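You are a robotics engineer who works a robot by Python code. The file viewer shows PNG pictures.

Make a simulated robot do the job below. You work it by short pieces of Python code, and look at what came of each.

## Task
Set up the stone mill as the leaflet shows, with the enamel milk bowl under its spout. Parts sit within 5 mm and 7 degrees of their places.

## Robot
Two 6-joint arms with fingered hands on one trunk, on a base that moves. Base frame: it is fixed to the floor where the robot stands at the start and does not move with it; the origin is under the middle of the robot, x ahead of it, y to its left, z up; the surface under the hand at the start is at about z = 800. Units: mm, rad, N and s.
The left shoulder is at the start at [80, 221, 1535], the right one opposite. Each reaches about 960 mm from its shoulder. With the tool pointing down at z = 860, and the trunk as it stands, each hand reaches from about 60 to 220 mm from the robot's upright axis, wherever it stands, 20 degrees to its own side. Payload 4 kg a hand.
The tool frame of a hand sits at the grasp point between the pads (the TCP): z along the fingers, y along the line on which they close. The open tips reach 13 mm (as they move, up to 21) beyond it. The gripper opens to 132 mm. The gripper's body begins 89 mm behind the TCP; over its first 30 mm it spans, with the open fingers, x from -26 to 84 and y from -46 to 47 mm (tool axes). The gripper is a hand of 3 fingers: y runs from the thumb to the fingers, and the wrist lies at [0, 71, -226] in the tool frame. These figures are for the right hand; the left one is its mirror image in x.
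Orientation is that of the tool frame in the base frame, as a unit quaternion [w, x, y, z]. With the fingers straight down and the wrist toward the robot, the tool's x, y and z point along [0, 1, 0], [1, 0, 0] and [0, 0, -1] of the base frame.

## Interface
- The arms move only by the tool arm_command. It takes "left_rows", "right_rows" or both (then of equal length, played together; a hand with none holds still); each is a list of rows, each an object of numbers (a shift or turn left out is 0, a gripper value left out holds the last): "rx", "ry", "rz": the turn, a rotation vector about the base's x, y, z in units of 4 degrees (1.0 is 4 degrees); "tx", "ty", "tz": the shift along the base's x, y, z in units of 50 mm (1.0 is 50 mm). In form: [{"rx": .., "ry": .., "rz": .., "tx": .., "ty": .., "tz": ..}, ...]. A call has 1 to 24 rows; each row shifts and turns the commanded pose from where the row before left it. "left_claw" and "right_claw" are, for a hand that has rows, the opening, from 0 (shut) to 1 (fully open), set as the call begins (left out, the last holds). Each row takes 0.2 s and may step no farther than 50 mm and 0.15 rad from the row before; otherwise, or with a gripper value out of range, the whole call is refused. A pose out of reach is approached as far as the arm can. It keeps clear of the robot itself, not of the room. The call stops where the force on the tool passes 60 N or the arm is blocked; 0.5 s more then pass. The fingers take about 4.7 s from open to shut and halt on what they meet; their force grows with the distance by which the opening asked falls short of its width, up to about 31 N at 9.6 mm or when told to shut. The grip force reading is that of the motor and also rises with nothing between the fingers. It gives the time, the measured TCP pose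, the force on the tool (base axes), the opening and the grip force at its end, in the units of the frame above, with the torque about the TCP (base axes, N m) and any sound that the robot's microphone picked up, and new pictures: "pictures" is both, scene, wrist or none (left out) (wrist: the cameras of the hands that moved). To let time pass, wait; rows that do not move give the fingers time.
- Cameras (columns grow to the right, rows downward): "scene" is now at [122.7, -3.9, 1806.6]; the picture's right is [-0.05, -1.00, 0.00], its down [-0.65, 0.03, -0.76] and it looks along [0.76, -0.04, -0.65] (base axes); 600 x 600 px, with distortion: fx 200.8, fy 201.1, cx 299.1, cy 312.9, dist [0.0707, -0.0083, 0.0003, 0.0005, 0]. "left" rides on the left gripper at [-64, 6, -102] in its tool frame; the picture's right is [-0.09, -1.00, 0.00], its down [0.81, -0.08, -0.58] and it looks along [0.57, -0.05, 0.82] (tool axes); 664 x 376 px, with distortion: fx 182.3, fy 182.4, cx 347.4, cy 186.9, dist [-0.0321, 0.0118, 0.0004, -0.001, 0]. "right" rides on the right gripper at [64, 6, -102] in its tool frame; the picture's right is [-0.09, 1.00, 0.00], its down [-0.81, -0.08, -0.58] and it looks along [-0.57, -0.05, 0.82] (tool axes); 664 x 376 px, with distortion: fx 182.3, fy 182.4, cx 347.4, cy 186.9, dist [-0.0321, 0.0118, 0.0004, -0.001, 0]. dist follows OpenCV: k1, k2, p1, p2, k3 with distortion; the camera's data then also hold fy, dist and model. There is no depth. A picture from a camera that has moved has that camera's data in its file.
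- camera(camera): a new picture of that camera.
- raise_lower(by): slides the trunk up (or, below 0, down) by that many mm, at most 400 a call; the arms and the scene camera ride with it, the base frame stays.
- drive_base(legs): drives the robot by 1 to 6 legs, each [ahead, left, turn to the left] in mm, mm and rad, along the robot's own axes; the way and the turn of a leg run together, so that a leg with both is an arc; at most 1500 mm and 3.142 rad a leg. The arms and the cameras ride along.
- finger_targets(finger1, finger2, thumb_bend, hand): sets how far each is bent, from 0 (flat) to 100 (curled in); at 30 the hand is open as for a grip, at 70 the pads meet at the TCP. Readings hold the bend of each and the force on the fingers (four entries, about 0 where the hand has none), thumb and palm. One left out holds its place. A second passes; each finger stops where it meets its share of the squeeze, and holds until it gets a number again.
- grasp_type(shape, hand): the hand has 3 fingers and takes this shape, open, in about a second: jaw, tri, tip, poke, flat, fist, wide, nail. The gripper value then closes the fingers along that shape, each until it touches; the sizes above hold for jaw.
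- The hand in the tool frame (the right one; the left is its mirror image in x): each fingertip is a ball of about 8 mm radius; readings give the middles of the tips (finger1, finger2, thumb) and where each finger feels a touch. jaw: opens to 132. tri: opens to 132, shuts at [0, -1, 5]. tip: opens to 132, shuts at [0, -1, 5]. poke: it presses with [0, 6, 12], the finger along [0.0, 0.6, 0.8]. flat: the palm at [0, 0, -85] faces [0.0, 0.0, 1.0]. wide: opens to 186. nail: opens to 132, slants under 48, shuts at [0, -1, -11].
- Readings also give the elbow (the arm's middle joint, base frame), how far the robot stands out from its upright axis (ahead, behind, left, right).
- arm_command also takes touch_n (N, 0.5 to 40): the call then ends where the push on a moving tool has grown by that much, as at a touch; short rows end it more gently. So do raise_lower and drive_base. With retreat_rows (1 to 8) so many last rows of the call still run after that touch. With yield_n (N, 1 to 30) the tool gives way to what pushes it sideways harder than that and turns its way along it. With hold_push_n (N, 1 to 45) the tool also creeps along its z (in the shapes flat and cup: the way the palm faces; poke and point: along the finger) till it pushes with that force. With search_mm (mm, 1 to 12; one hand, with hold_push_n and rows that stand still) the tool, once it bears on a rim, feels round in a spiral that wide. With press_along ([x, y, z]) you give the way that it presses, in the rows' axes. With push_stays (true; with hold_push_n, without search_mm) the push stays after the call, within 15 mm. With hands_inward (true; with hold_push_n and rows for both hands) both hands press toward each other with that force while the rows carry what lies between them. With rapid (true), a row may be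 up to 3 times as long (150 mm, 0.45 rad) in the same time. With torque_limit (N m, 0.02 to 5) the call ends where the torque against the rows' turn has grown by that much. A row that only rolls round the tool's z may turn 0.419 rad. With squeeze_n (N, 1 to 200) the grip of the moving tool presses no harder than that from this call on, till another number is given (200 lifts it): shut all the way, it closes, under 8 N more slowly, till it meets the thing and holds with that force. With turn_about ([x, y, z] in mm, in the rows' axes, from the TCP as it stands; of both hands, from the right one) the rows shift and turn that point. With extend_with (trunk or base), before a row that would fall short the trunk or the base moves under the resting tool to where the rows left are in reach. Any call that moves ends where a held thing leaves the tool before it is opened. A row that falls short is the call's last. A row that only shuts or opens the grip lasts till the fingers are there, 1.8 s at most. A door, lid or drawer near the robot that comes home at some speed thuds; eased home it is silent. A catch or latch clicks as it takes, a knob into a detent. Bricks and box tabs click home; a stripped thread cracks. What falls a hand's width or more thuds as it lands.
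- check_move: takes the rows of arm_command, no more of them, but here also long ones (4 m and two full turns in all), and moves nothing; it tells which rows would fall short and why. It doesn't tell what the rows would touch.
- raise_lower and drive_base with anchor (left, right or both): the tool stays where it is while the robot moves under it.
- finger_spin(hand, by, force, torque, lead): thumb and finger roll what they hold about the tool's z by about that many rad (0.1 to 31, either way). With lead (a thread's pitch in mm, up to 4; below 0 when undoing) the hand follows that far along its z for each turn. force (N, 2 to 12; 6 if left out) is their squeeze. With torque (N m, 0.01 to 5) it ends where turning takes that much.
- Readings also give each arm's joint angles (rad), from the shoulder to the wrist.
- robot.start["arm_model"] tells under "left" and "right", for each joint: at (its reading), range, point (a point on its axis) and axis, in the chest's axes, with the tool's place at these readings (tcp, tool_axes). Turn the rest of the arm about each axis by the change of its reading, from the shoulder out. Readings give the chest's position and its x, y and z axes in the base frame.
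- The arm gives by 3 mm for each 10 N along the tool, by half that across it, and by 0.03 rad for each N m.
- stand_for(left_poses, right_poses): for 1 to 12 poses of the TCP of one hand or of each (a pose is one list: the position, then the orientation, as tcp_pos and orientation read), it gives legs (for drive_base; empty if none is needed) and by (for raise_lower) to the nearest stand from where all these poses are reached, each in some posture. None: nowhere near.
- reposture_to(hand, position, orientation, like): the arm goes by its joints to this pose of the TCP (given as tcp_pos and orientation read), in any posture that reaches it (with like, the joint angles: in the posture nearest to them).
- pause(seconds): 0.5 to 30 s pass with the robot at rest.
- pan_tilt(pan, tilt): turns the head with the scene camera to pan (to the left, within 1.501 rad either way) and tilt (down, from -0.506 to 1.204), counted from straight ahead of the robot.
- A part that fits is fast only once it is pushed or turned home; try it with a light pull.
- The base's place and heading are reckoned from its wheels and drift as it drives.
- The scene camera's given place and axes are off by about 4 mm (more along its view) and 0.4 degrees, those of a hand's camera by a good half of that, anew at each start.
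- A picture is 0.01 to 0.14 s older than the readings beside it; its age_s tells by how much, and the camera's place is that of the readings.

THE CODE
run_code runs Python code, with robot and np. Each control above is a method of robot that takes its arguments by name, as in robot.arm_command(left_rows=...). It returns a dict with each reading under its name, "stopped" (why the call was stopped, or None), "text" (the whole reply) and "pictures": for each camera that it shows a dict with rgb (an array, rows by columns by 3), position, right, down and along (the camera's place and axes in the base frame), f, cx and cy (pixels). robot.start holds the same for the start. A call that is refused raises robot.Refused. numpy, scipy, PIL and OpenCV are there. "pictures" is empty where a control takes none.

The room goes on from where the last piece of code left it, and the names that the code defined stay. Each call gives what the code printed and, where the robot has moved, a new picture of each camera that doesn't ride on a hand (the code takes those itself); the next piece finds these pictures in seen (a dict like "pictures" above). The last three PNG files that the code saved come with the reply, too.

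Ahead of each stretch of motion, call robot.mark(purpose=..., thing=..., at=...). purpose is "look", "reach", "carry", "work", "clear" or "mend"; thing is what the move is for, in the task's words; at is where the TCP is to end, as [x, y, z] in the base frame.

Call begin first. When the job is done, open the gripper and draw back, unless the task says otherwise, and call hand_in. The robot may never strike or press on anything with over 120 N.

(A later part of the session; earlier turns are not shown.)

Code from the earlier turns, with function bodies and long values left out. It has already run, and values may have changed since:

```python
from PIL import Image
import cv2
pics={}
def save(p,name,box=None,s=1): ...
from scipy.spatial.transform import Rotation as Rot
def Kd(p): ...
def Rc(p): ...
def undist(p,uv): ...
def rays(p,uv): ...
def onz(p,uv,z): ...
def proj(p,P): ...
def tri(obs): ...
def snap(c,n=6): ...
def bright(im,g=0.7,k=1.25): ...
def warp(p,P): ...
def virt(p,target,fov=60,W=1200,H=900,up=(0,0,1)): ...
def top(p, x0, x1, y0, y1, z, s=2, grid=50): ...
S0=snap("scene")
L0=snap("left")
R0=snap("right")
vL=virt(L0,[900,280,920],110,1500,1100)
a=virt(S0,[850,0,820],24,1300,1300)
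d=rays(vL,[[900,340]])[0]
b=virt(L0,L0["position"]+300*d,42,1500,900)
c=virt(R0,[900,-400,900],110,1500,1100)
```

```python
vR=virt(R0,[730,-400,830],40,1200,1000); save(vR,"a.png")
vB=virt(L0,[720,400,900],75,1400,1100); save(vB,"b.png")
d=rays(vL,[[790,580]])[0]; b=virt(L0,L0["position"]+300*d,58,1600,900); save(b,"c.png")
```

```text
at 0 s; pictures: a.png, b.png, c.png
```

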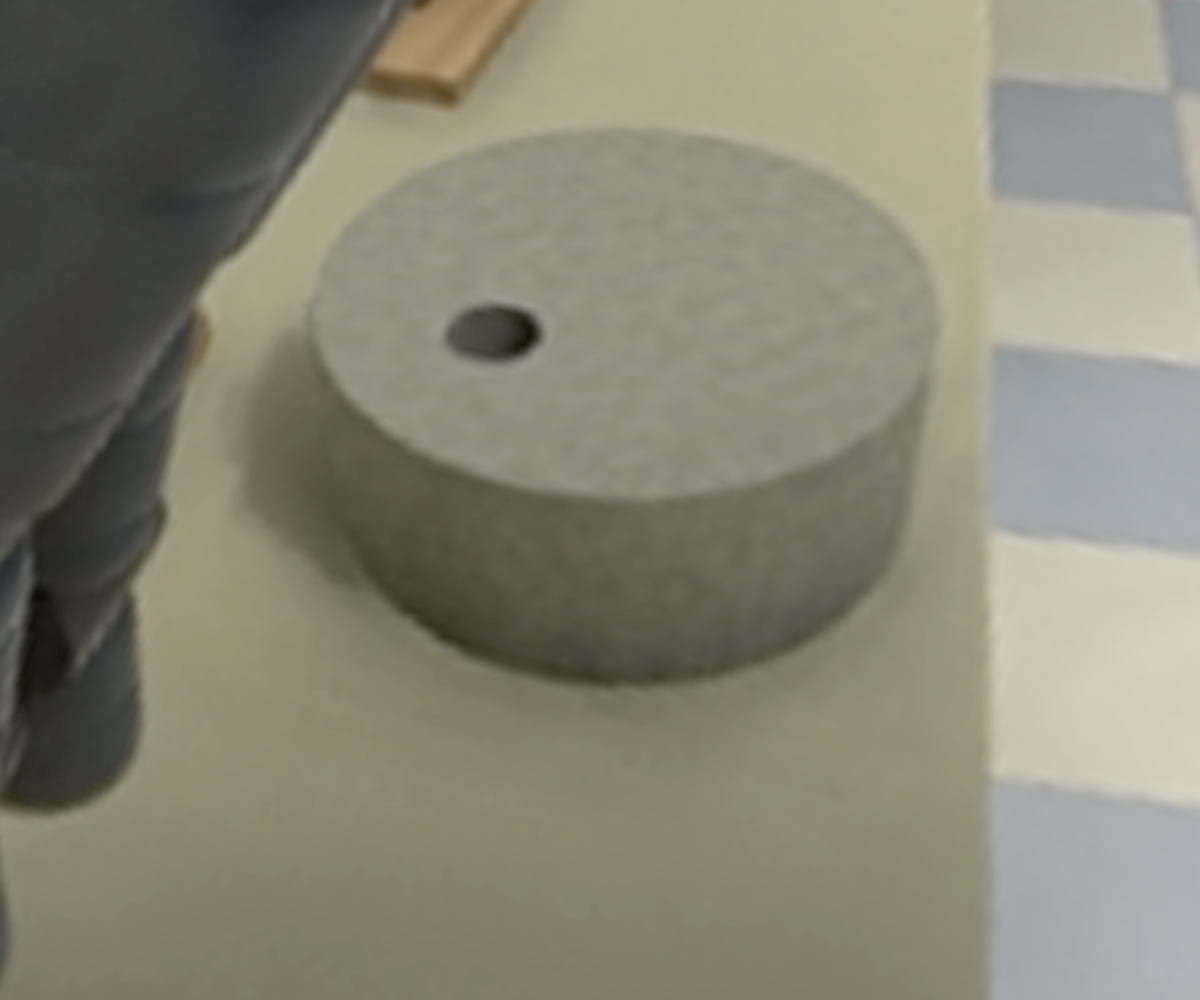

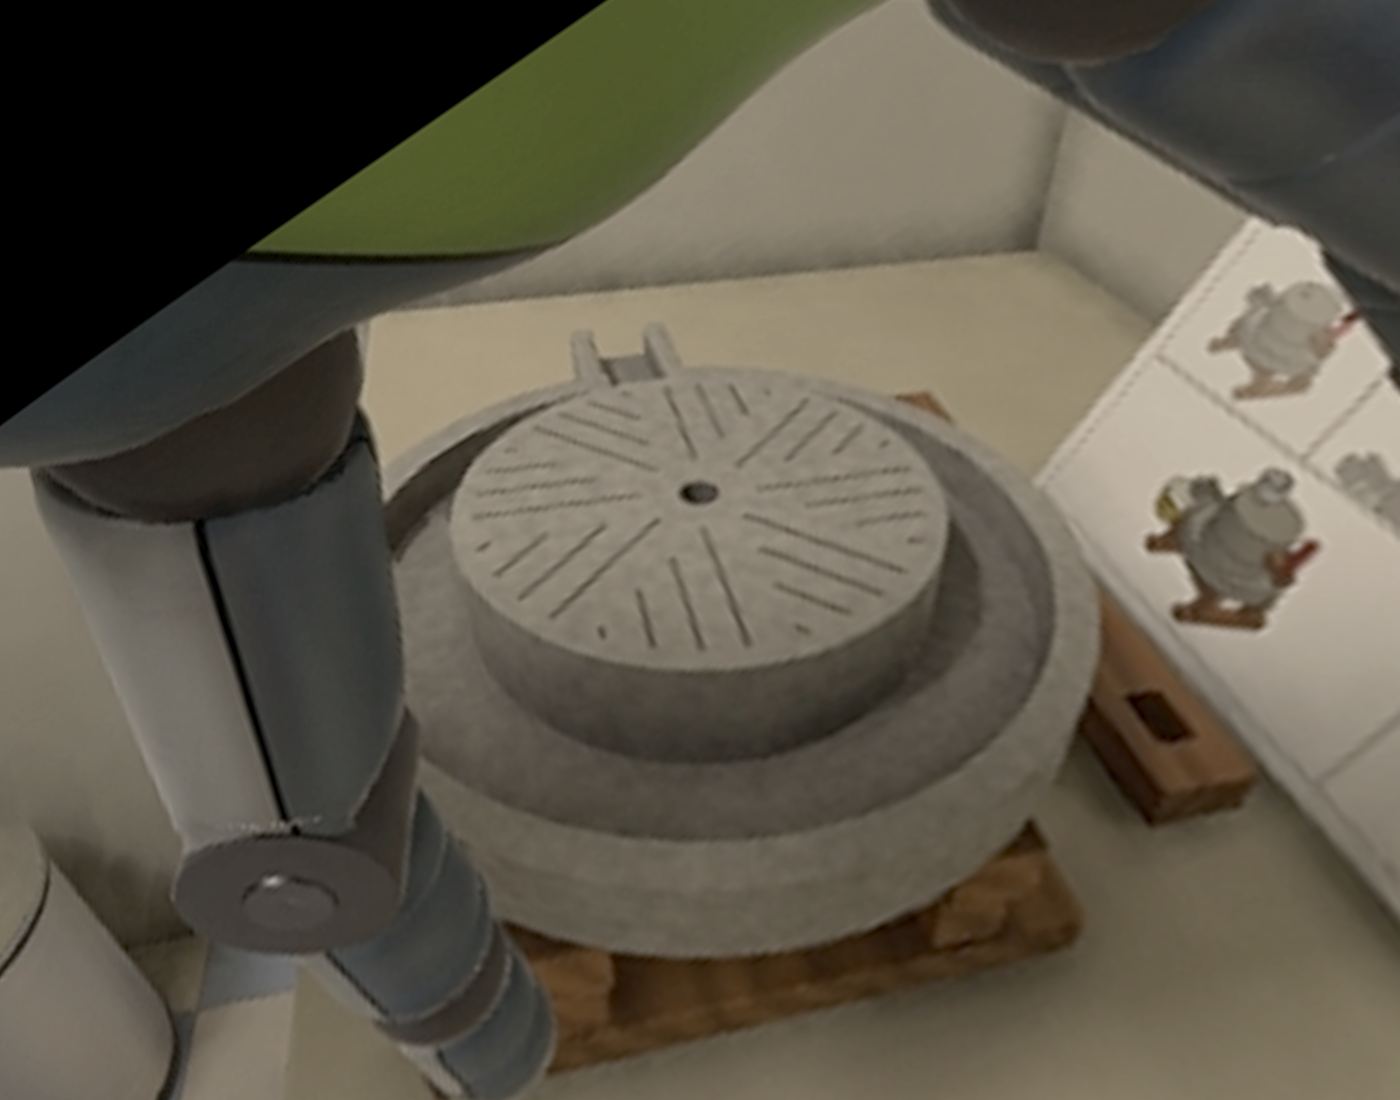

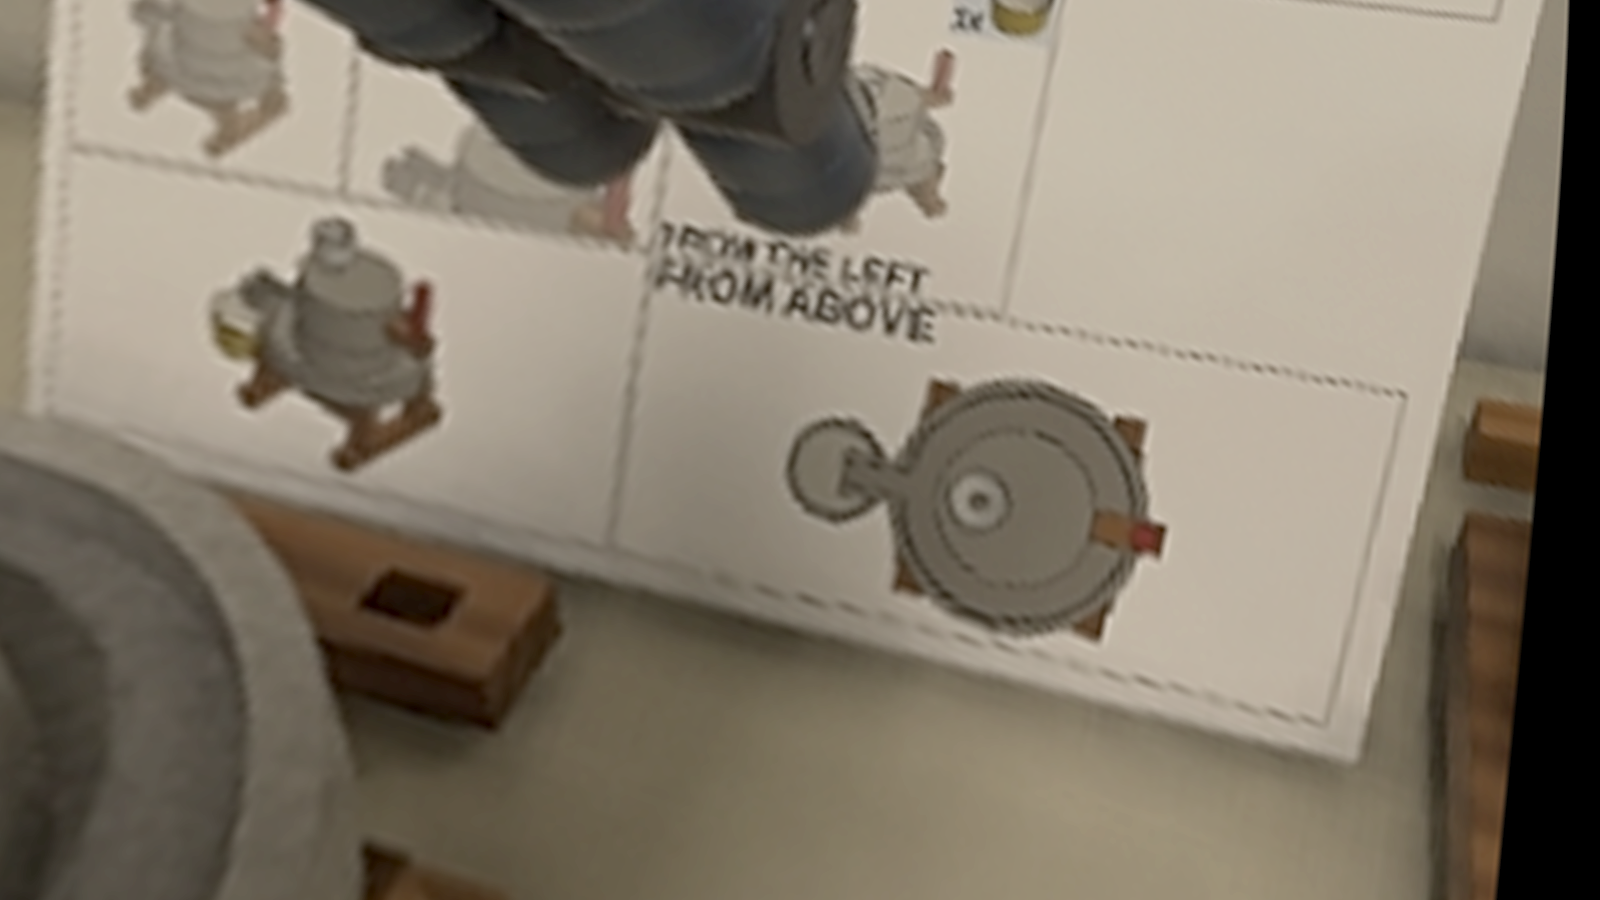

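```python
from scipy.optimize import least_squares
from scipy.ndimage import map_coordinates, gaussian_filter1d
np.set_printoptions(precision=2,suppress=True,linewidth=160)
def circ(P):
    P=np.array(P)[:,:2];A=np.c_[2*P,np.ones(len(P))];s=np.linalg.lstsq(A,(P**2).sum(1),rcond=None)[0]
    c=s[:2];r=np.sqrt(s[2]+c@c)
    f=least_squares(lambda x:np.linalg.norm(P-x[:2],axis=1)-x[2],[*c,r],loss="soft_l1",f_scale=0.5)
    return f.x,float(np.std(f.fun))
print("hole",tri([(vB,[699,492]),(S0,[140+366/5-.5,270+514/5-.5])]))
rt=[[312,318],[350,220],[470,150],[625,127],[800,160],[900,230],[939,320],[900,405],[780,473],[625,499],[470,470],[350,395]]
rb=[[380,590],[450,642],[540,677],[630,686],[720,677],[800,645],[870,595]]
print("bottom",circ(onz(vR,rb,800)))
for z in (850,855,860,865,870): print(z,circ(onz(vR,rt,z)),onz(vR,[[494,332],[445,334],[543,330]],z).ravel())
bt=[[452,525],[480,455],[560,403],[700,380],[850,408],[920,455],[949,525],[915,598],[820,652],[700,670],[580,650],[490,600]]
for z in (910,920,930,940,950): print(z,circ(onz(vB,bt,z)),onz(vB,[[699,492],[679,492],[719,492]],z).ravel())
print("leaflet corner",tri([(vL,[996,712]),(S0,[140+660/5-.5,270+396/5-.5])]))
print("table far corner",tri([(vB,[1040,250]),(S0,[140+66/5-.5,270+342/5-.5])]))
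print("table edge R",onz(vR,[[988,900],[990,100]],800), onz(S0,[[97,436],[446,388.5]],800))
```

```text
hole (array([719.12, 395.18, 928.06]), [0.2, 0.2])
bottom (array([ 734.62, -443.7 ,   73.5 ]), 0.30219982335800266)
850 (array([ 738.26, -455.49,   76.33]), 0.47832036001600714) [ 763.76 -429.58  850.    774.77 -425.89  850.    752.72 -433.28  850.  ]
855 (array([ 736.6 , -448.64,   74.71]), 0.468051399883519) [ 761.56 -423.27  855.    772.33 -419.66  855.    750.75 -426.9   855.  ]
860 (array([ 734.94, -441.78,   73.1 ]), 0.4577865386666081) [ 759.36 -416.97  860.    769.9  -413.44  860.    748.79 -420.51  860.  ]
865 (array([ 733.28, -434.93,   71.48]), 0.44752599432406254) [ 757.16 -410.67  865.    767.47 -407.21  865.    746.82 -414.13  865.  ]
870 (array([ 731.62, -428.07,   69.87]), 0.4372699969988139) [ 754.96 -404.36  870.    765.04 -400.98  870.    744.86 -407.75  870.  ]
910 (array([722.96, 419.21,  85.77]), 0.7454262029477053) [722.59 420.25 910.   715.57 421.27 910.   729.62 419.23 910.  ]
920 (array([720.91, 405.23,  81.18]), 0.703893125410763) [720.57 406.21 920.   713.92 407.18 920.   727.22 405.25 920.  ]
930 (array([718.86, 391.24,  76.59]), 0.6625122026434025) [718.54 392.18 930.   712.27 393.09 930.   724.81 391.27 930.  ]
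940 (array([716.82, 377.25,  72.  ]), 0.6212830065070785) [716.51 378.14 940.   710.62 379.   940.   722.41 377.29 940.  ]
950 (array([714.77, 363.27,  67.41]), 0.5802046834490803) [714.49 364.11 950.   708.96 364.92 950.   720.01 363.31 950.  ]
leaflet corner (array([928.51, 128.07, 836.54]), [0.8, 0.8])
table far corner (array([1106.14,  920.5 ,  789.11]), [1.7, 1.7])
table edge R [[ 631.87 -335.68  800.  ]
 [ 658.97 -663.68  800.  ]] [[ 525.34  850.24  800.  ]
 [ 659.62 -795.21  800.  ]]
at 0 s; pictures: none, as the robot has not moved
```

```python
AM=robot.start["arm_model"]
def fk(h,q):
    m=AM[h];R=np.eye(3);t=np.zeros(3);pts=[]
    for i in range(7):
        a=np.array(m["axis"][i],float);p=np.array(m["point"][i],float)
        pts.append(R@p+t)
        if np.linalg.norm(a)<.5: continue
        Ri=Rot.from_rotvec(a/np.linalg.norm(a)*(q[i]-m["at"][i])).as_matrix()
        t=R@(p-Ri@p)+t;R=R@Ri
    return R@np.array(m["tcp"])+t,R@np.array(m["tool_axes"]).T,pts
def Rz(d): return Rot.from_euler("z",d,degrees=True).as_matrix()
def Rx(d): return Rot.from_euler("x",d,degrees=True).as_matrix()
def Ry(d): return Rot.from_euler("y",d,degrees=True).as_matrix()
RD=np.array([[0,1,0],[1,0,0],[0,0,-1.]]).T
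def q2R(q): return Rot.from_quat([q[1],q[2],q[3],q[0]]).as_matrix()
def R2q(R):
    q=Rot.from_matrix(R).as_quat();return [float(q[3]),float(q[0]),float(q[1]),float(q[2])]
IDX=[0,1,3,4,5,6]
def ik(h,P,R,base,q0=None):
    # base = x,y,heading(deg),chest z
    B=Rz(base[2]);c=np.array([base[0],base[1],base[3]])+B@np.array([8.8,0,0])
    Pc=B.T@(np.array(P)+[0,0,5]-c);Rcc=B.T@R;m=AM[h]
    lo=np.array(m["range"])[IDX,0];hi=np.array(m["range"])[IDX,1]
    def res(x):
        q=np.zeros(7);q[IDX]=x;p,r,_=fk(h,q)
        return np.r_[p-Pc,300*Rot.from_matrix(r@Rcc.T).as_rotvec()]
    best=None
    starts=[np.array(q0)[IDX]] if q0 is not None else [np.array([0,.7,.9,0,-1.4,r]) for r in (0,1.8,-1.8)]
    for s in starts:
        f=least_squares(res,np.clip(s,lo+1e-3,hi-1e-3),bounds=(lo,hi),max_nfev=60)
        if best is None or f.cost<best.cost-1e-3: best=f
        if best.cost<.01: break
    q=np.zeros(7);q[IDX]=best.x;pts=[B@p+c for p in fk(h,q)[2]]
    return q,float(np.sqrt(2*best.cost)),float(np.min(np.minimum(best.x-lo,hi-best.x))),pts
print("button",tri([(S0,[325.3,557.3]),(R0,[532/2.4-.3,185/2.4-.3])]))
zb=tri([(S0,[325.3,557.3]),(R0,[532/2.4-.3,185/2.4-.3])])[0][2]
print("base outline",onz(S0,[[245,595],[248,560],[256,542],[272,532],[320,529],[337,538],[346,556],[351,595]],zb))
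print("base outline R",onz(R0,np.array([[550,0],[605,190],[640,180],[590,30],[560,250],[420,266]])/2.4,zb))
for z in (0,100,200,300,350): print("pot",z,onz(S0,[[197,590],[180,572],[140,570]],z)[:,:2].ravel(),onz(L0,np.array([[1400,452],[1310,620],[1440,572],[1450,712],[1260,500],[1340,455]])/2.4,z)[:,:2].ravel())
print("arm",onz(a,[[622,243],[465,250]],800),onz(a,[[612,178],[612,212]],822))
print("press",onz(a,[[400,640]],800),onz(a,[[440,455],[995,435],[470,293],[960,265],[392,600]],830))
print("rack",onz(a,[[580,1065],[703,1062]],800),onz(a,[[634,970],[624,870]],822))
print("wall",onz(a,[[400,135],[1000,95]],800))
# finger joints in the tool frame
Rt=q2R(robot.start["right_orientation"]);Pt=np.array(robot.start["right_tcp_pos"])
for nm,uv,x in (("thumb j",[533,545],12),("f j1",[1196,456],24),("f j2",[1148,367],22),("th j2",[583,455],9)):
    d=Rt.T@rays(R0,np.array(uv)/2.4)[0];o=Rt.T@(R0["position"]-Pt);print(nm,o+d*(x-o[0])/d[0])
```

```text
button (array([ 145.91, -133.99,  235.96]), [2.9, 2.9])
base outline [[  65.88  237.29  235.96]
 [ 157.    239.32  235.96]
 [ 208.31  208.31  235.96]
 [ 235.65  130.5   235.96]
 [ 233.82 -117.49  235.96]
 [ 201.66 -199.44  235.96]
 [ 146.37 -231.56  235.96]
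 [  44.21 -228.4   235.96]]
base outline R [[ 279.98   72.6   235.96]
 [ 266.83 -157.53  235.96]
 [ 331.17 -149.26  235.96]
 [ 322.8    38.28  235.96]
 [ 148.12 -241.31  235.96]
 [-126.29 -241.87  235.96]]
pot 0 [ 87.39 520.14 148.44 629.73 171.43 843.2 ] [  30.56  521.84  -91.4   959.64 -162.18  734.45 -386.87 1058.41  147.55  702.66   95.81  557.09]
pot 100 [ 89.34 491.14 147.02 594.66 168.73 796.31] [  90.19  488.65  -20.65  886.55  -84.98  681.88 -289.19  976.32  196.51  653.    149.49  520.69]
pot 200 [ 91.3  462.13 145.59 559.59 166.04 749.42] [ 149.82  455.47   50.09  813.46   -7.78  629.32 -191.51  894.22  245.48  603.33  203.17  484.29]
pot 300 [ 93.25 433.12 144.17 524.51 163.34 702.53] [209.45 422.28 120.84 740.36  69.42 576.75 -93.83 812.12 294.44 553.66 256.86 447.9 ]
pot 350 [ 94.23 418.62 143.46 506.98 161.99 679.09] [239.26 405.69 156.21 703.81 108.02 550.47 -44.99 771.07 318.93 528.82 283.7  429.7 ]
arm [[1093.95   14.    800.  ]
 [1089.2    85.01  800.  ]] [[1113.11   18.56  822.  ]
 [1091.79   18.29  822.  ]]
press [869.29 102.59 800.  ] [[ 943.02   87.93  830.  ]
 [ 955.17 -143.8   830.  ]
 [1034.75   79.13  830.  ]
 [1052.54 -134.49  830.  ]
 [ 867.02  103.7   830.  ]]
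rack [[672.94  25.07 800.  ]
 [674.45 -20.66 800.  ]] [[700.86   5.14 822.  ]
 [744.65   9.31 822.  ]]
wall [[1162.85  118.41  800.  ]
 [1191.15 -163.41  800.  ]]
thumb j [ 12.   -52.39 -50.33]
f j1 [ 24.    51.68 -53.53]
f j2 [ 22.    63.8  -22.19]
th j2 [  9.   -60.08 -18.73]
at 0 s; pictures: none, as the robot has not moved
```

```python
TH=4.7
def stone_pose(h,c,head,al=30,ga=40,op=36,gap=0,r=75):
    # c: point on the stone's axis at contact height; returns TCP pose with thumb and finger1 on the wall
    s=1 if h=="right" else -1
    sp=op+16; de=np.degrees(np.arctan2(12,sp))
    R=Ry(-al)@Rx(s*ga)@RD@Rz(s*de)
    mid=R@np.array([6*s,0,12.]);half=np.hypot(sp,12)/2*np.cos(np.radians(al))
    rad=np.sqrt((r+8)**2-half**2)+gap
    P=np.array([0,-s*rad,0])-mid
    return np.array(c)+Rz(head)@P,Rz(head)@R
P,R=stone_pose("right",[0,0,30],0);print(P,R,[P+R@np.array(t) for t in ([12,26,12],[-12,26,12],[0,-26,12],[64,6,-102],[0,71,-226])])
def show(nm,h,P,R,b):
    q,e,m,pts=ik(h,P,R,b);print(f"{nm:10s}{h:6s} err {e:5.1f} marg {m:4.2f}",q[IDX],"elbow",pts[3].round(),"wrist",pts[5].round())
for cz in (1535,1480):
    B=[260,-240,-25,cz];C=[230,160,25,cz];print(cz)
    for h in ("left","right"):
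        show("pick",h,*stone_pose(h,[735,-443,830],-25),B)
        show("lift",h,*stone_pose(h,[735,-443,1010],-25),B)
        show("over",h,*stone_pose(h,[719,393,1010],25),C)
        show("place",h,*stone_pose(h,[719,393,960],25),C)
    for ps in (-85,):
        show("pin","left",[701,5,845],Rz(ps)@RD,B);show("pinup","left",[701,5,1000],Rz(ps)@RD,B);show("bed","left",[719,393,955],Rz(ps)@RD,B)
```

```text
[ -3.89 -91.91  34.03] [[-0.12  0.92  0.38]
 [ 0.75 -0.17  0.64]
 [ 0.65  0.36 -0.66]] [array([ 23.11, -79.72,  43.34]), array([ 25.95, -97.63,  27.63]), array([-23.11, -79.72,  16.66]), array([ -45.04, -110.74,  145.78]), array([ -25.4 , -249.41,  209.67])]
1535
pick      left   err   0.0 marg 0.37 [ 0.11  0.18  1.02  0.6  -1.64 -0.44] elbow [ 528. -109. 1174.] wrist [ 817. -206. 1014.]
lift      left   err  20.3 marg 0.00 [ 0.09  0.05  1.69  0.71 -2.01 -0.09] elbow [ 481.  -94. 1163.] wrist [ 805. -209. 1182.]
over      left   err  12.6 marg 0.00 [ 0.07  0.12  1.61  0.71 -2.01 -0.07] elbow [ 286.  436. 1168.] wrist [ 587.  602. 1186.]
place     left   err   0.0 marg 0.06 [ 0.08  0.14  1.46  0.67 -1.95 -0.16] elbow [ 291.  440. 1170.] wrist [ 591.  608. 1144.]
pick      right  err   0.0 marg 0.41 [ 0.03  0.17  1.03  0.64 -1.6  -0.37] elbow [ 333. -521. 1173.] wrist [ 607. -658. 1014.]
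lift      right  err   7.7 marg 0.00 [ 0.02  0.06  1.7   0.73 -2.01 -0.01] elbow [ 296. -502. 1163.] wrist [ 604. -654. 1190.]
over      right  err   9.3 marg 0.00 [ 0.05  0.13  1.61  0.72 -2.01 -0.05] elbow [ 478.   27. 1168.] wrist [ 796.  157. 1188.]
place     right  err   0.0 marg 0.07 [ 0.05  0.14  1.47  0.68 -1.93 -0.14] elbow [ 483.   29. 1170.] wrist [ 801.  156. 1144.]
pin       left   err   0.0 marg 0.51 [ 0.47 -0.25  1.67 -0.7  -1.49 -1.44] elbow [ 374.  -78. 1162.] wrist [ 707.  -65. 1076.]
pinup     left   err   0.0 marg 0.17 [ 0.47 -0.26  2.14 -0.73 -1.84 -1.74] elbow [ 370.  -78. 1163.] wrist [ 707.  -65. 1231.]
bed       left   err   0.0 marg 0.50 [ 1.37  0.31  1.35 -0.49 -1.15 -2.33] elbow [ 520.   46. 1191.] wrist [ 725.  323. 1186.]
1480
pick      left   err   0.0 marg 0.21 [ 0.11  0.11  1.28  0.62 -1.8  -0.33] elbow [ 505. -101. 1112.] wrist [ 817. -206. 1014.]
lift      left   err  47.3 marg 0.00 [ 0.07  0.02  1.83  0.76 -2.01  0.02] elbow [ 471.  -91. 1106.] wrist [ 787. -212. 1165.]
over      left   err  40.1 marg 0.00 [ 0.05  0.1   1.75  0.76 -2.01  0.04] elbow [ 278.  430. 1111.] wrist [ 578.  588. 1169.]
place     left   err  15.2 marg 0.00 [ 0.07  0.12  1.62  0.72 -2.01 -0.06] elbow [ 285.  435. 1113.] wrist [ 586.  601. 1135.]
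pick      right  err   0.0 marg 0.26 [ 0.03  0.1   1.29  0.65 -1.75 -0.26] elbow [ 311. -510. 1112.] wrist [ 607. -658. 1014.]
lift      right  err  34.3 marg 0.00 [-0.    0.03  1.84  0.77 -2.01  0.1 ] elbow [ 289. -497. 1107.] wrist [ 595. -640. 1173.]
over      right  err  36.7 marg 0.00 [ 0.03  0.1   1.75  0.77 -2.01  0.06] elbow [ 469.   25. 1111.] wrist [ 780.  160. 1171.]
place     right  err  11.9 marg 0.00 [ 0.05  0.12  1.62  0.72 -2.01 -0.04] elbow [ 477.   27. 1113.] wrist [ 795.  158. 1137.]
pin       left   err   0.0 marg 0.39 [ 0.47 -0.27  1.85 -0.7  -1.61 -1.54] elbow [ 365.  -78. 1109.] wrist [ 707.  -65. 1076.]
pinup     left   err   0.0 marg 0.04 [ 0.47 -0.22  2.26 -0.77 -1.96 -1.86] elbow [ 387.  -77. 1106.] wrist [ 707.  -65. 1231.]
bed       left   err   0.0 marg 0.50 [ 1.37  0.32  1.5  -0.46 -1.29 -2.41] elbow [ 522.   49. 1137.] wrist [ 725.  323. 1186.]
at 0 s; pictures: none, as the robot has not moved
```

```python
from scipy.spatial.transform import Slerp
ST=dict(robot.start)
def pose(h): return np.array(ST[h+"_tcp_pos"],float),q2R(ST[h+"_orientation"])
def upd(r,hs=("left","right"),quiet=False):
    for k,v in r.items():
        if k!="pictures": ST[k]=v
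    if quiet: return r
    print("t",r.get("time"),"stopped:",r["stopped"],{k:v for k,v in r.items() if k not in robot.start and k!="pictures"})
    for h in hs:
        print(" ",h,np.array(ST[h+"_tcp_pos"]),[float(x) for x in ST[h+"_orientation"]],"F",np.array(ST[h+"_contact_force"]),"T",np.array(ST[h+"_torque"]),"w",ST[h+"_grip_width"],"gf",ST[h+"_gripper_force"],"ff",ST[h+"_finger forces"],"q",np.array(ST[h+"_joint angles"])[IDX])
    return r
def base(): 
    b=ST["robot x, y, heading"];ax=np.array(ST["chest axes"]);return [b[0],b[1],np.degrees(np.arctan2(ax[0][1],ax[0][0])),ST["chest position"][2]]
def dense(start,wps,v,w,blend):
    Ps=[np.array(start[0],float)];Rs=[start[1]]
    for P,R in wps: Ps.append(np.array(P,float));Rs.append(Rs[-1] if R is None else R)
    T=[0]
    for i in range(1,len(Ps)):
        T.append(T[-1]+max(np.linalg.norm(Ps[i]-Ps[i-1])/v,Rot.from_matrix(Rs[i]@Rs[i-1].T).magnitude()/w,1e-3))
    T=np.array(T);Ps=np.array(Ps);sl=Slerp(T,Rot.from_matrix(np.array(Rs)))
    def at(u):
        t=float(np.clip(u*T[-1],0,T[-1]));b=min(blend,t,T[-1]-t);ts=np.clip(t+np.linspace(-b,b,9),0,T[-1])
        return np.array([np.interp(ts,T,Ps[:,k]).mean() for k in range(3)]),sl(ts).mean().as_matrix()
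    return at,T[-1]
def plan(paths,v=40,w=.125,blend=1.2,n=None,start=None):
    D={h:dense((start or {}).get(h,pose(h)),wp,v,w,blend) for h,wp in paths.items()}
    T=max(d[1] for d in D.values())
    if n is None: n=int(np.ceil(T+1.6))
    sp=np.array([min(1,.4*(i+1),.4*(n-i)) for i in range(n)]);u=np.r_[0,np.cumsum(sp)/sp.sum()]
    out={};tr={}
    for h,(at,_) in D.items():
        ps=[at(x) for x in u];rows=[];tr[h]=ps
        for (p0,r0),(p1,r1) in zip(ps[:-1],ps[1:]):
            rows.append(row(p1-p0,Rot.from_matrix(r1@r0.T).as_rotvec(degrees=True)))
        out[h+"_rows"]=rows
    return out,tr
def row(t=(0,0,0),r=(0,0,0)):
    return dict(tx=float(t[0])/50,ty=float(t[1])/50,tz=float(t[2])/50,rx=float(r[0])/4,ry=float(r[1])/4,rz=float(r[2])/4)
def sim(tr,b=None,verbose=False):
    for h,ps in tr.items():
        q=ST[h+"_joint angles"];worst=0;mm=9
        for P,R in ps:
            q,e,m,pts=ik(h,P,R,b or base(),q);worst=max(worst,e);mm=min(mm,m)
            if verbose: print(P.round(),q[IDX],"el",pts[3].round(),"wr",pts[5].round(),round(e,1))
        print("sim",h,"rows",len(ps)-1,"worst err",round(worst,1),"min margin",round(mm,2),q[IDX])
def chk(rows): print(robot.check_move(**rows)["text"])
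def go(paths,v=40,w=.125,blend=1.2,n=None,**kw):
    rows,tr=plan(paths,v,w,blend,n)
    return upd(robot.arm_command(**rows,**kw),tuple(paths))
B=[170,-180,-25,1535];C=[155,130,25,1535]
for h in ("left","right"):
    show("pick",h,*stone_pose(h,[735,-443,830],-25,al=35,op=34),B)
    show("lift",h,*stone_pose(h,[735,-443,1010],-25,al=35,op=34),B)
show("pin","left",[701,5,845],Rz(-85)@RD,B);show("pinup","left",[701,5,1000],Rz(-85)@RD,B);show("bed","left",[719,393,955],Rz(-75)@RD,B)
Rlook=Rz(5)@Ry(-35)@Rz(-80)@RD
Pr,Rr=stone_pose("right",[620,0,975],0,al=35,op=34,gap=45)
rows,tr=plan({"left":[([790,325,1040],Rlook)],"right":[(Pr,Rr)]});sim(tr);chk(rows);print(Pr)
```

```text
pick      left   err   3.2 marg 0.18 [ 0.06  0.66  0.21  0.67 -1.28 -0.64] elbow [ 580. -111. 1263.] wrist [ 801. -198. 1013.]
lift      left   err   0.0 marg 0.08 [ 0.06  0.32  1.35  0.68 -1.92 -0.15] elbow [ 484.  -72. 1192.] wrist [ 804. -199. 1191.]
pick      right  err   3.1 marg 0.18 [ 0.06  0.66  0.21  0.67 -1.27 -0.64] elbow [ 381. -538. 1263.] wrist [ 590. -650. 1013.]
lift      right  err   0.0 marg 0.08 [ 0.06  0.32  1.35  0.68 -1.92 -0.15] elbow [ 289. -489. 1192.] wrist [ 592. -652. 1191.]
pin       left   err   0.0 marg 0.40 [ 0.3  -0.    1.43 -0.68 -1.6  -1.31] elbow [ 377.  -21. 1161.] wrist [ 707.  -65. 1076.]
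pinup     left   err   0.0 marg 0.05 [ 0.3  -0.01  1.89 -0.74 -1.95 -1.61] elbow [ 373.  -20. 1160.] wrist [ 707.  -65. 1231.]
bed       left   err   0.0 marg 0.67 [ 1.14  0.4   1.23 -0.64 -1.33 -1.96] elbow [ 476.  101. 1205.] wrist [ 737.  325. 1186.]
sim left rows 13 worst err 0.0 min margin 0.18 [ 0.04  0.64  0.98 -0.74 -1.29 -1.04]
sim right rows 13 worst err 19.4 min margin 0.0 [ 0.15  0.34  1.22  0.64 -1.89 -0.3 ]
right hand would fall short: row 2, 3, 4, 5, 6, 7, 8, 9, 10, 11, 12 (row 2: joint 5 at its end (1 is at the shoulder); short by 5.0 mm and 0.052 rad; another posture of the arm reaches the last pose; with extend_with the robot looks for a place from which the rows are in reach)
left fingertips at the last pose, as now bent (base frame): [[800.0, 250.0, 1038.0], [819.0, 256.0, 1052.0], [775.0, 398.0, 1031.0]]
right fingertips at the last pose, as now bent (base frame): [[676.0, -138.0, 1018.0], [680.0, -156.0, 1003.0], [546.0, -121.0, 946.0]]
[ 615.73 -137.47  978.65]
at 0 s; pictures: scene
```

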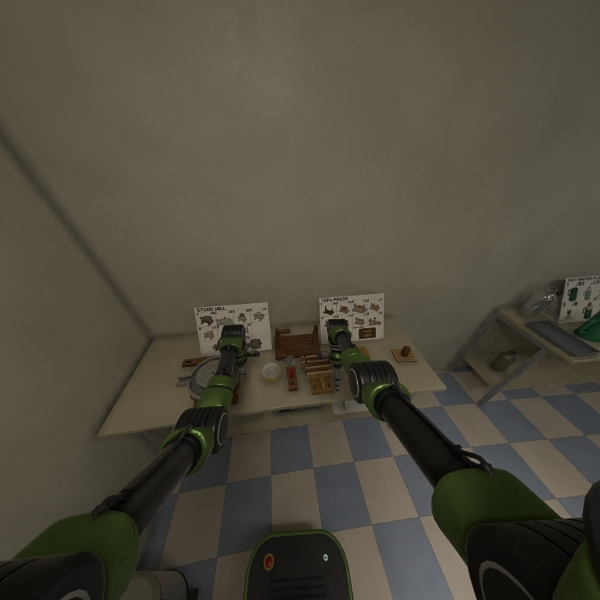

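```python
WR=np.array([0,71,-226.])
def slerp(R0_,R1_,u): return Slerp([0,1],Rot.from_matrix(np.array([R0_,R1_])))(u).as_matrix()
Pr,Rr=stone_pose("right",[600,0,950],0,al=35,op=34,gap=45)
P0,R0_=pose("right");w0=P0+R0_@WR;w1=Pr+Rr@WR
wp=[]
for u,k in ((.33,.15),(.66,.55)):
    Rm=slerp(R0_,Rr,u);wm=w0+(w1-w0)*np.array([k,u,u]);wp.append((wm-Rm@WR,Rm))
wp.append((Pr,Rr));print([w[0] for w in wp])
rows,tr=plan({"left":[([790,325,1040],Rlook)],"right":wp});sim(tr);t=robot.check_move(**rows)["text"];print(t)
if "short" not in t:
    robot.mark(purpose="look",thing="stone mill leaflet",at=[790,325,1040])
    upd(robot.arm_command(**rows,right_claw=34/132))
    L1=snap("left");R1=snap("right");S1=snap("scene")
    save(bright(L1["rgb"]),"a.png",None,2.4);save(bright(R1["rgb"]),"b.png",None,2.4)
    save(virt(L1,[985,345,945],80,1600,1100),"c.png")
```

```text
[array([ 667.9 , -172.46,  954.91]), array([ 637.74, -151.76,  944.97]), array([ 595.73, -137.47,  953.65])]
sim left rows 13 worst err 0.0 min margin 0.18 [ 0.04  0.64  0.98 -0.74 -1.29 -1.04]
sim right rows 13 worst err 0.1 min margin 0.04 [ 0.16  0.29  1.22  0.63 -1.86 -0.33]
every row is in reach
left fingertips at the last pose, as now bent (base frame): [[800.0, 250.0, 1038.0], [819.0, 256.0, 1052.0], [775.0, 398.0, 1031.0]]
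right fingertips at the last pose, as now bent (base frame): [[657.0, -138.0, 993.0], [661.0, -156.0, 978.0], [527.0, -121.0, 921.0]]
t 4.2 stopped: None {"left joints allow a turn about the tool's z of": [1.396, -4.363], "right joints allow a turn about the tool's z of": [3.316, -2.618]}
  left [ 790.6  324.8 1040.5] [0.012, 0.947, 0.123, 0.297] F [-0.5 -0.2  0.3] T [-0.01  0.02 -0.01] w 131.7 gf 0.1 ff [0.0, 0.0, 0.0, 0.0, 0.0, 0.0] q [ 0.04  0.63  1.   -0.74 -1.29 -1.04]
  right [ 590.8 -138.4  956.2] [-0.082, 0.638, 0.638, 0.423] F [-0.7  0.1 -1.2] T [ 0.01  0.   -0.01] w 34.0 gf 0.0 ff [0.1, 0.0, 0.0, 0.0, 0.0, 0.0] q [ 0.16  0.27  1.26  0.63 -1.87 -0.33]
at 4 s; pictures: scene, a.png, b.png, c.png
```

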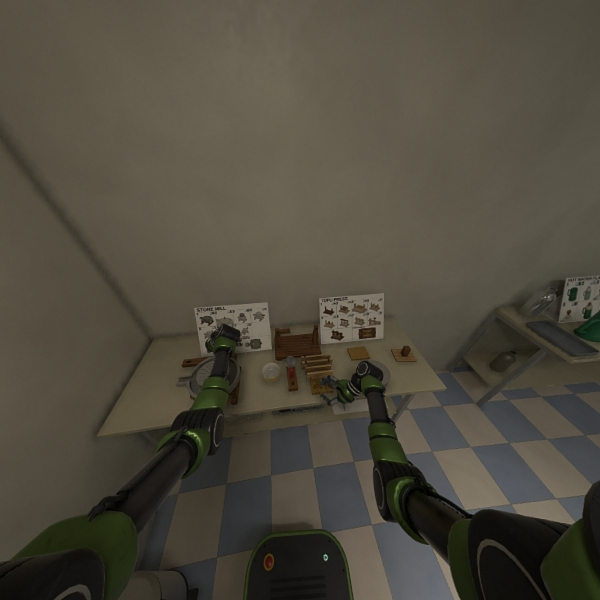

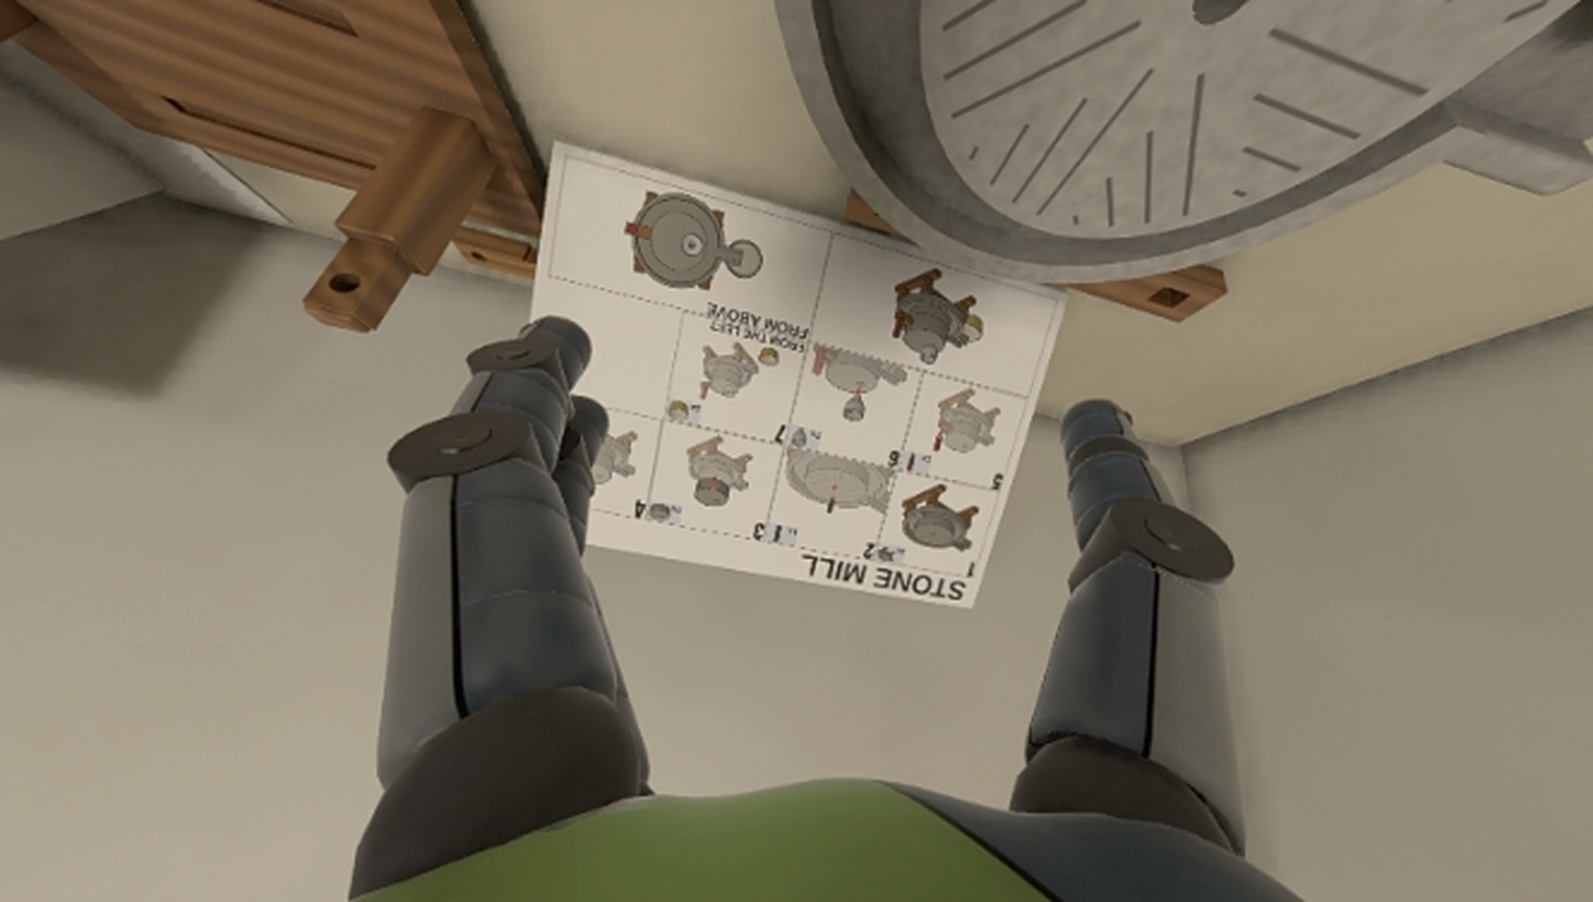

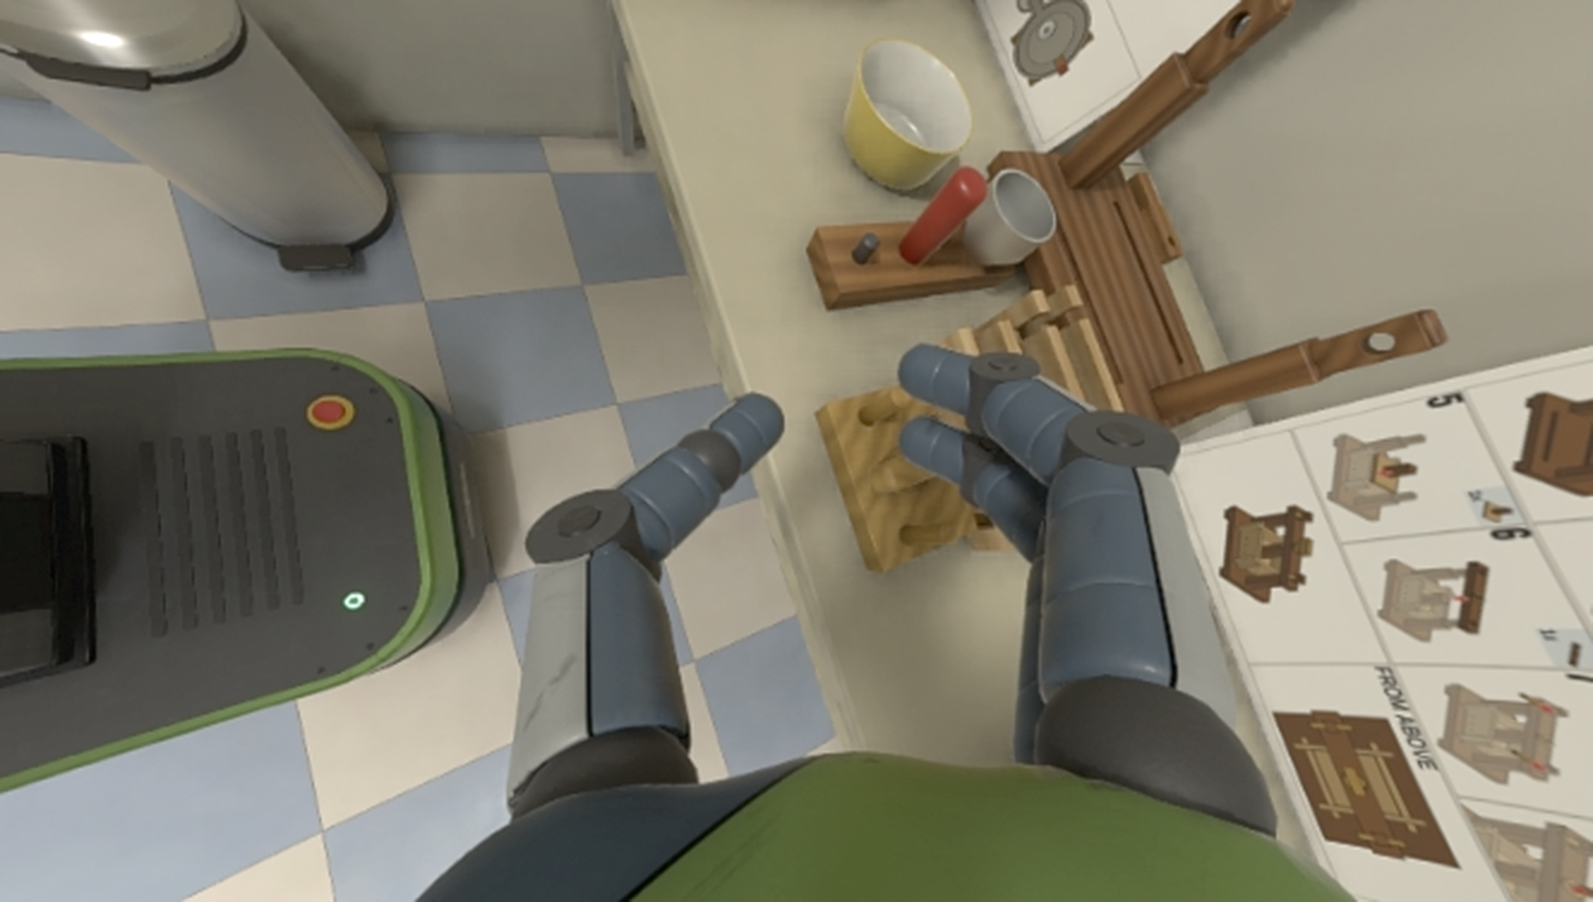

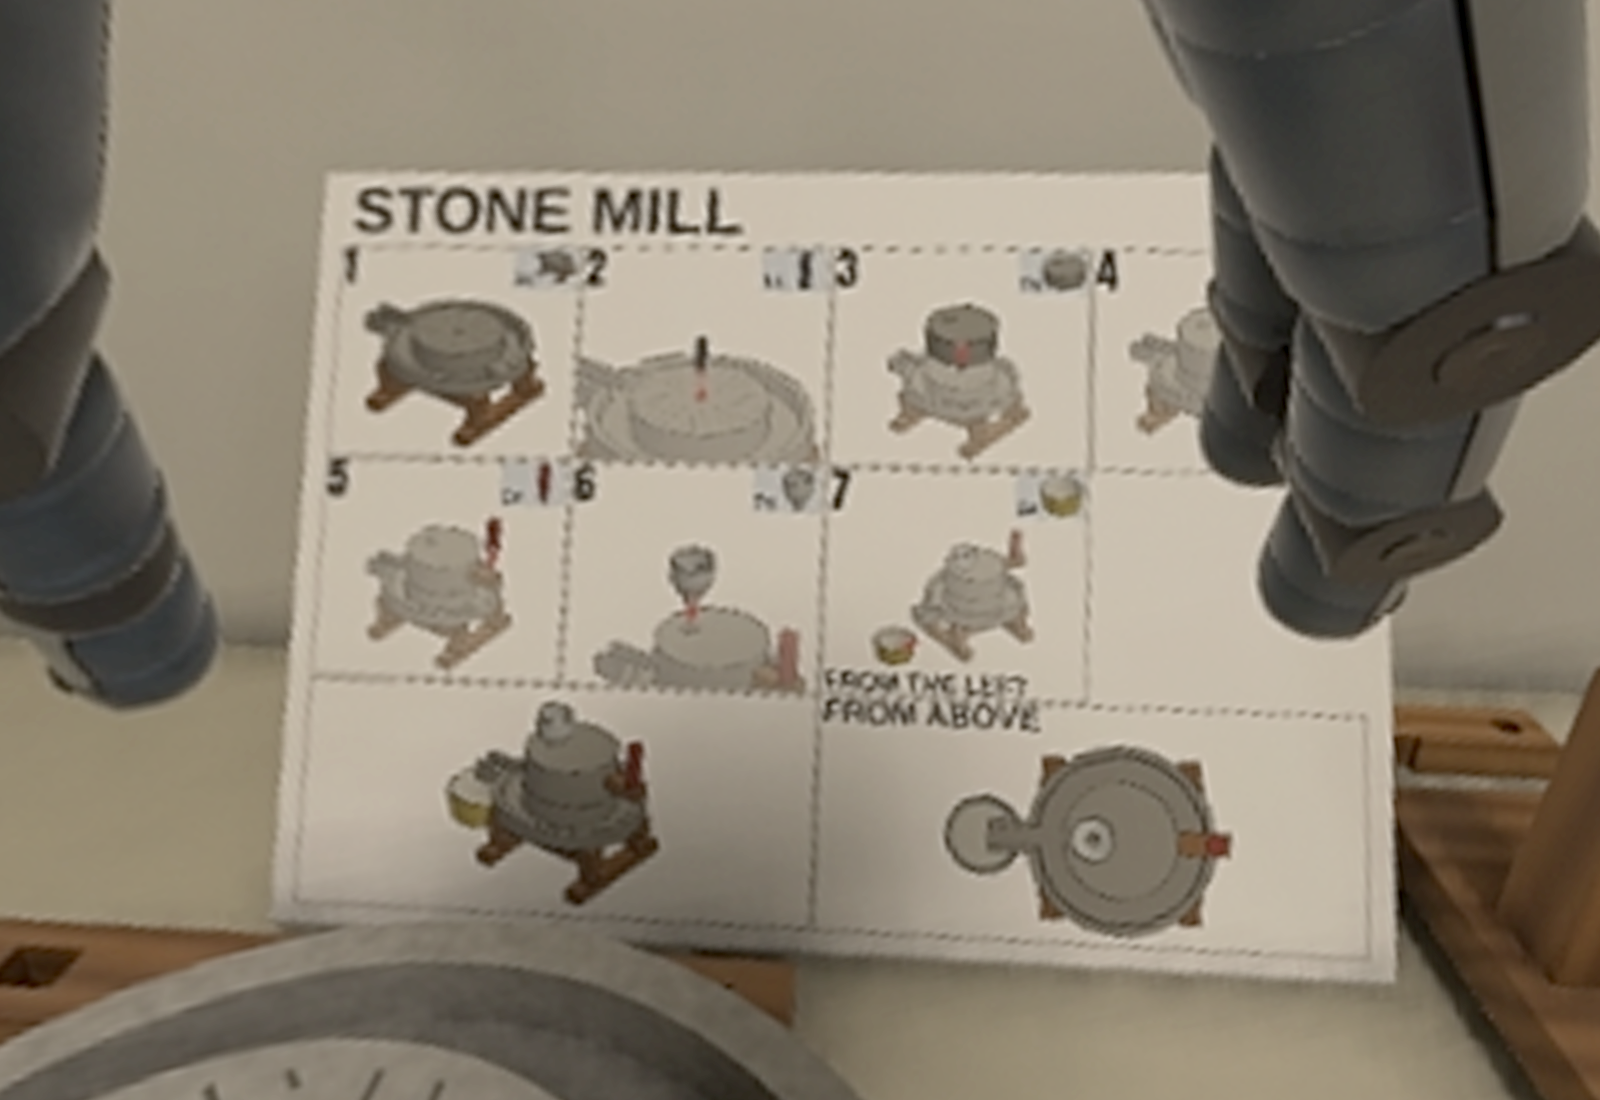

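```python
print(ST["right_fingertips"],ST["right_bend"],ST["chest position"],ST["robot x, y, heading"])
vK=virt(R1,[760,40,840],42,1500,1200); save(vK,"a.png")
vA=virt(L1,[1050,70,860],36,1200,1000); save(vA,"b.png")
vA2=virt(R1,[1020,0,880],45,1400,1000); save(vA2,"c.png")
```

```text
[[12.0, 24.6, 5.0], [-12.0, 24.0, 5.1], [0.4, -26.5, 4.6]] [60.0, 60.0, 60.0] [4.2, 0.7, 1534.3] [-2.8, 0.7, -0.0]
at 4 s; pictures: a.png, b.png, c.png
```

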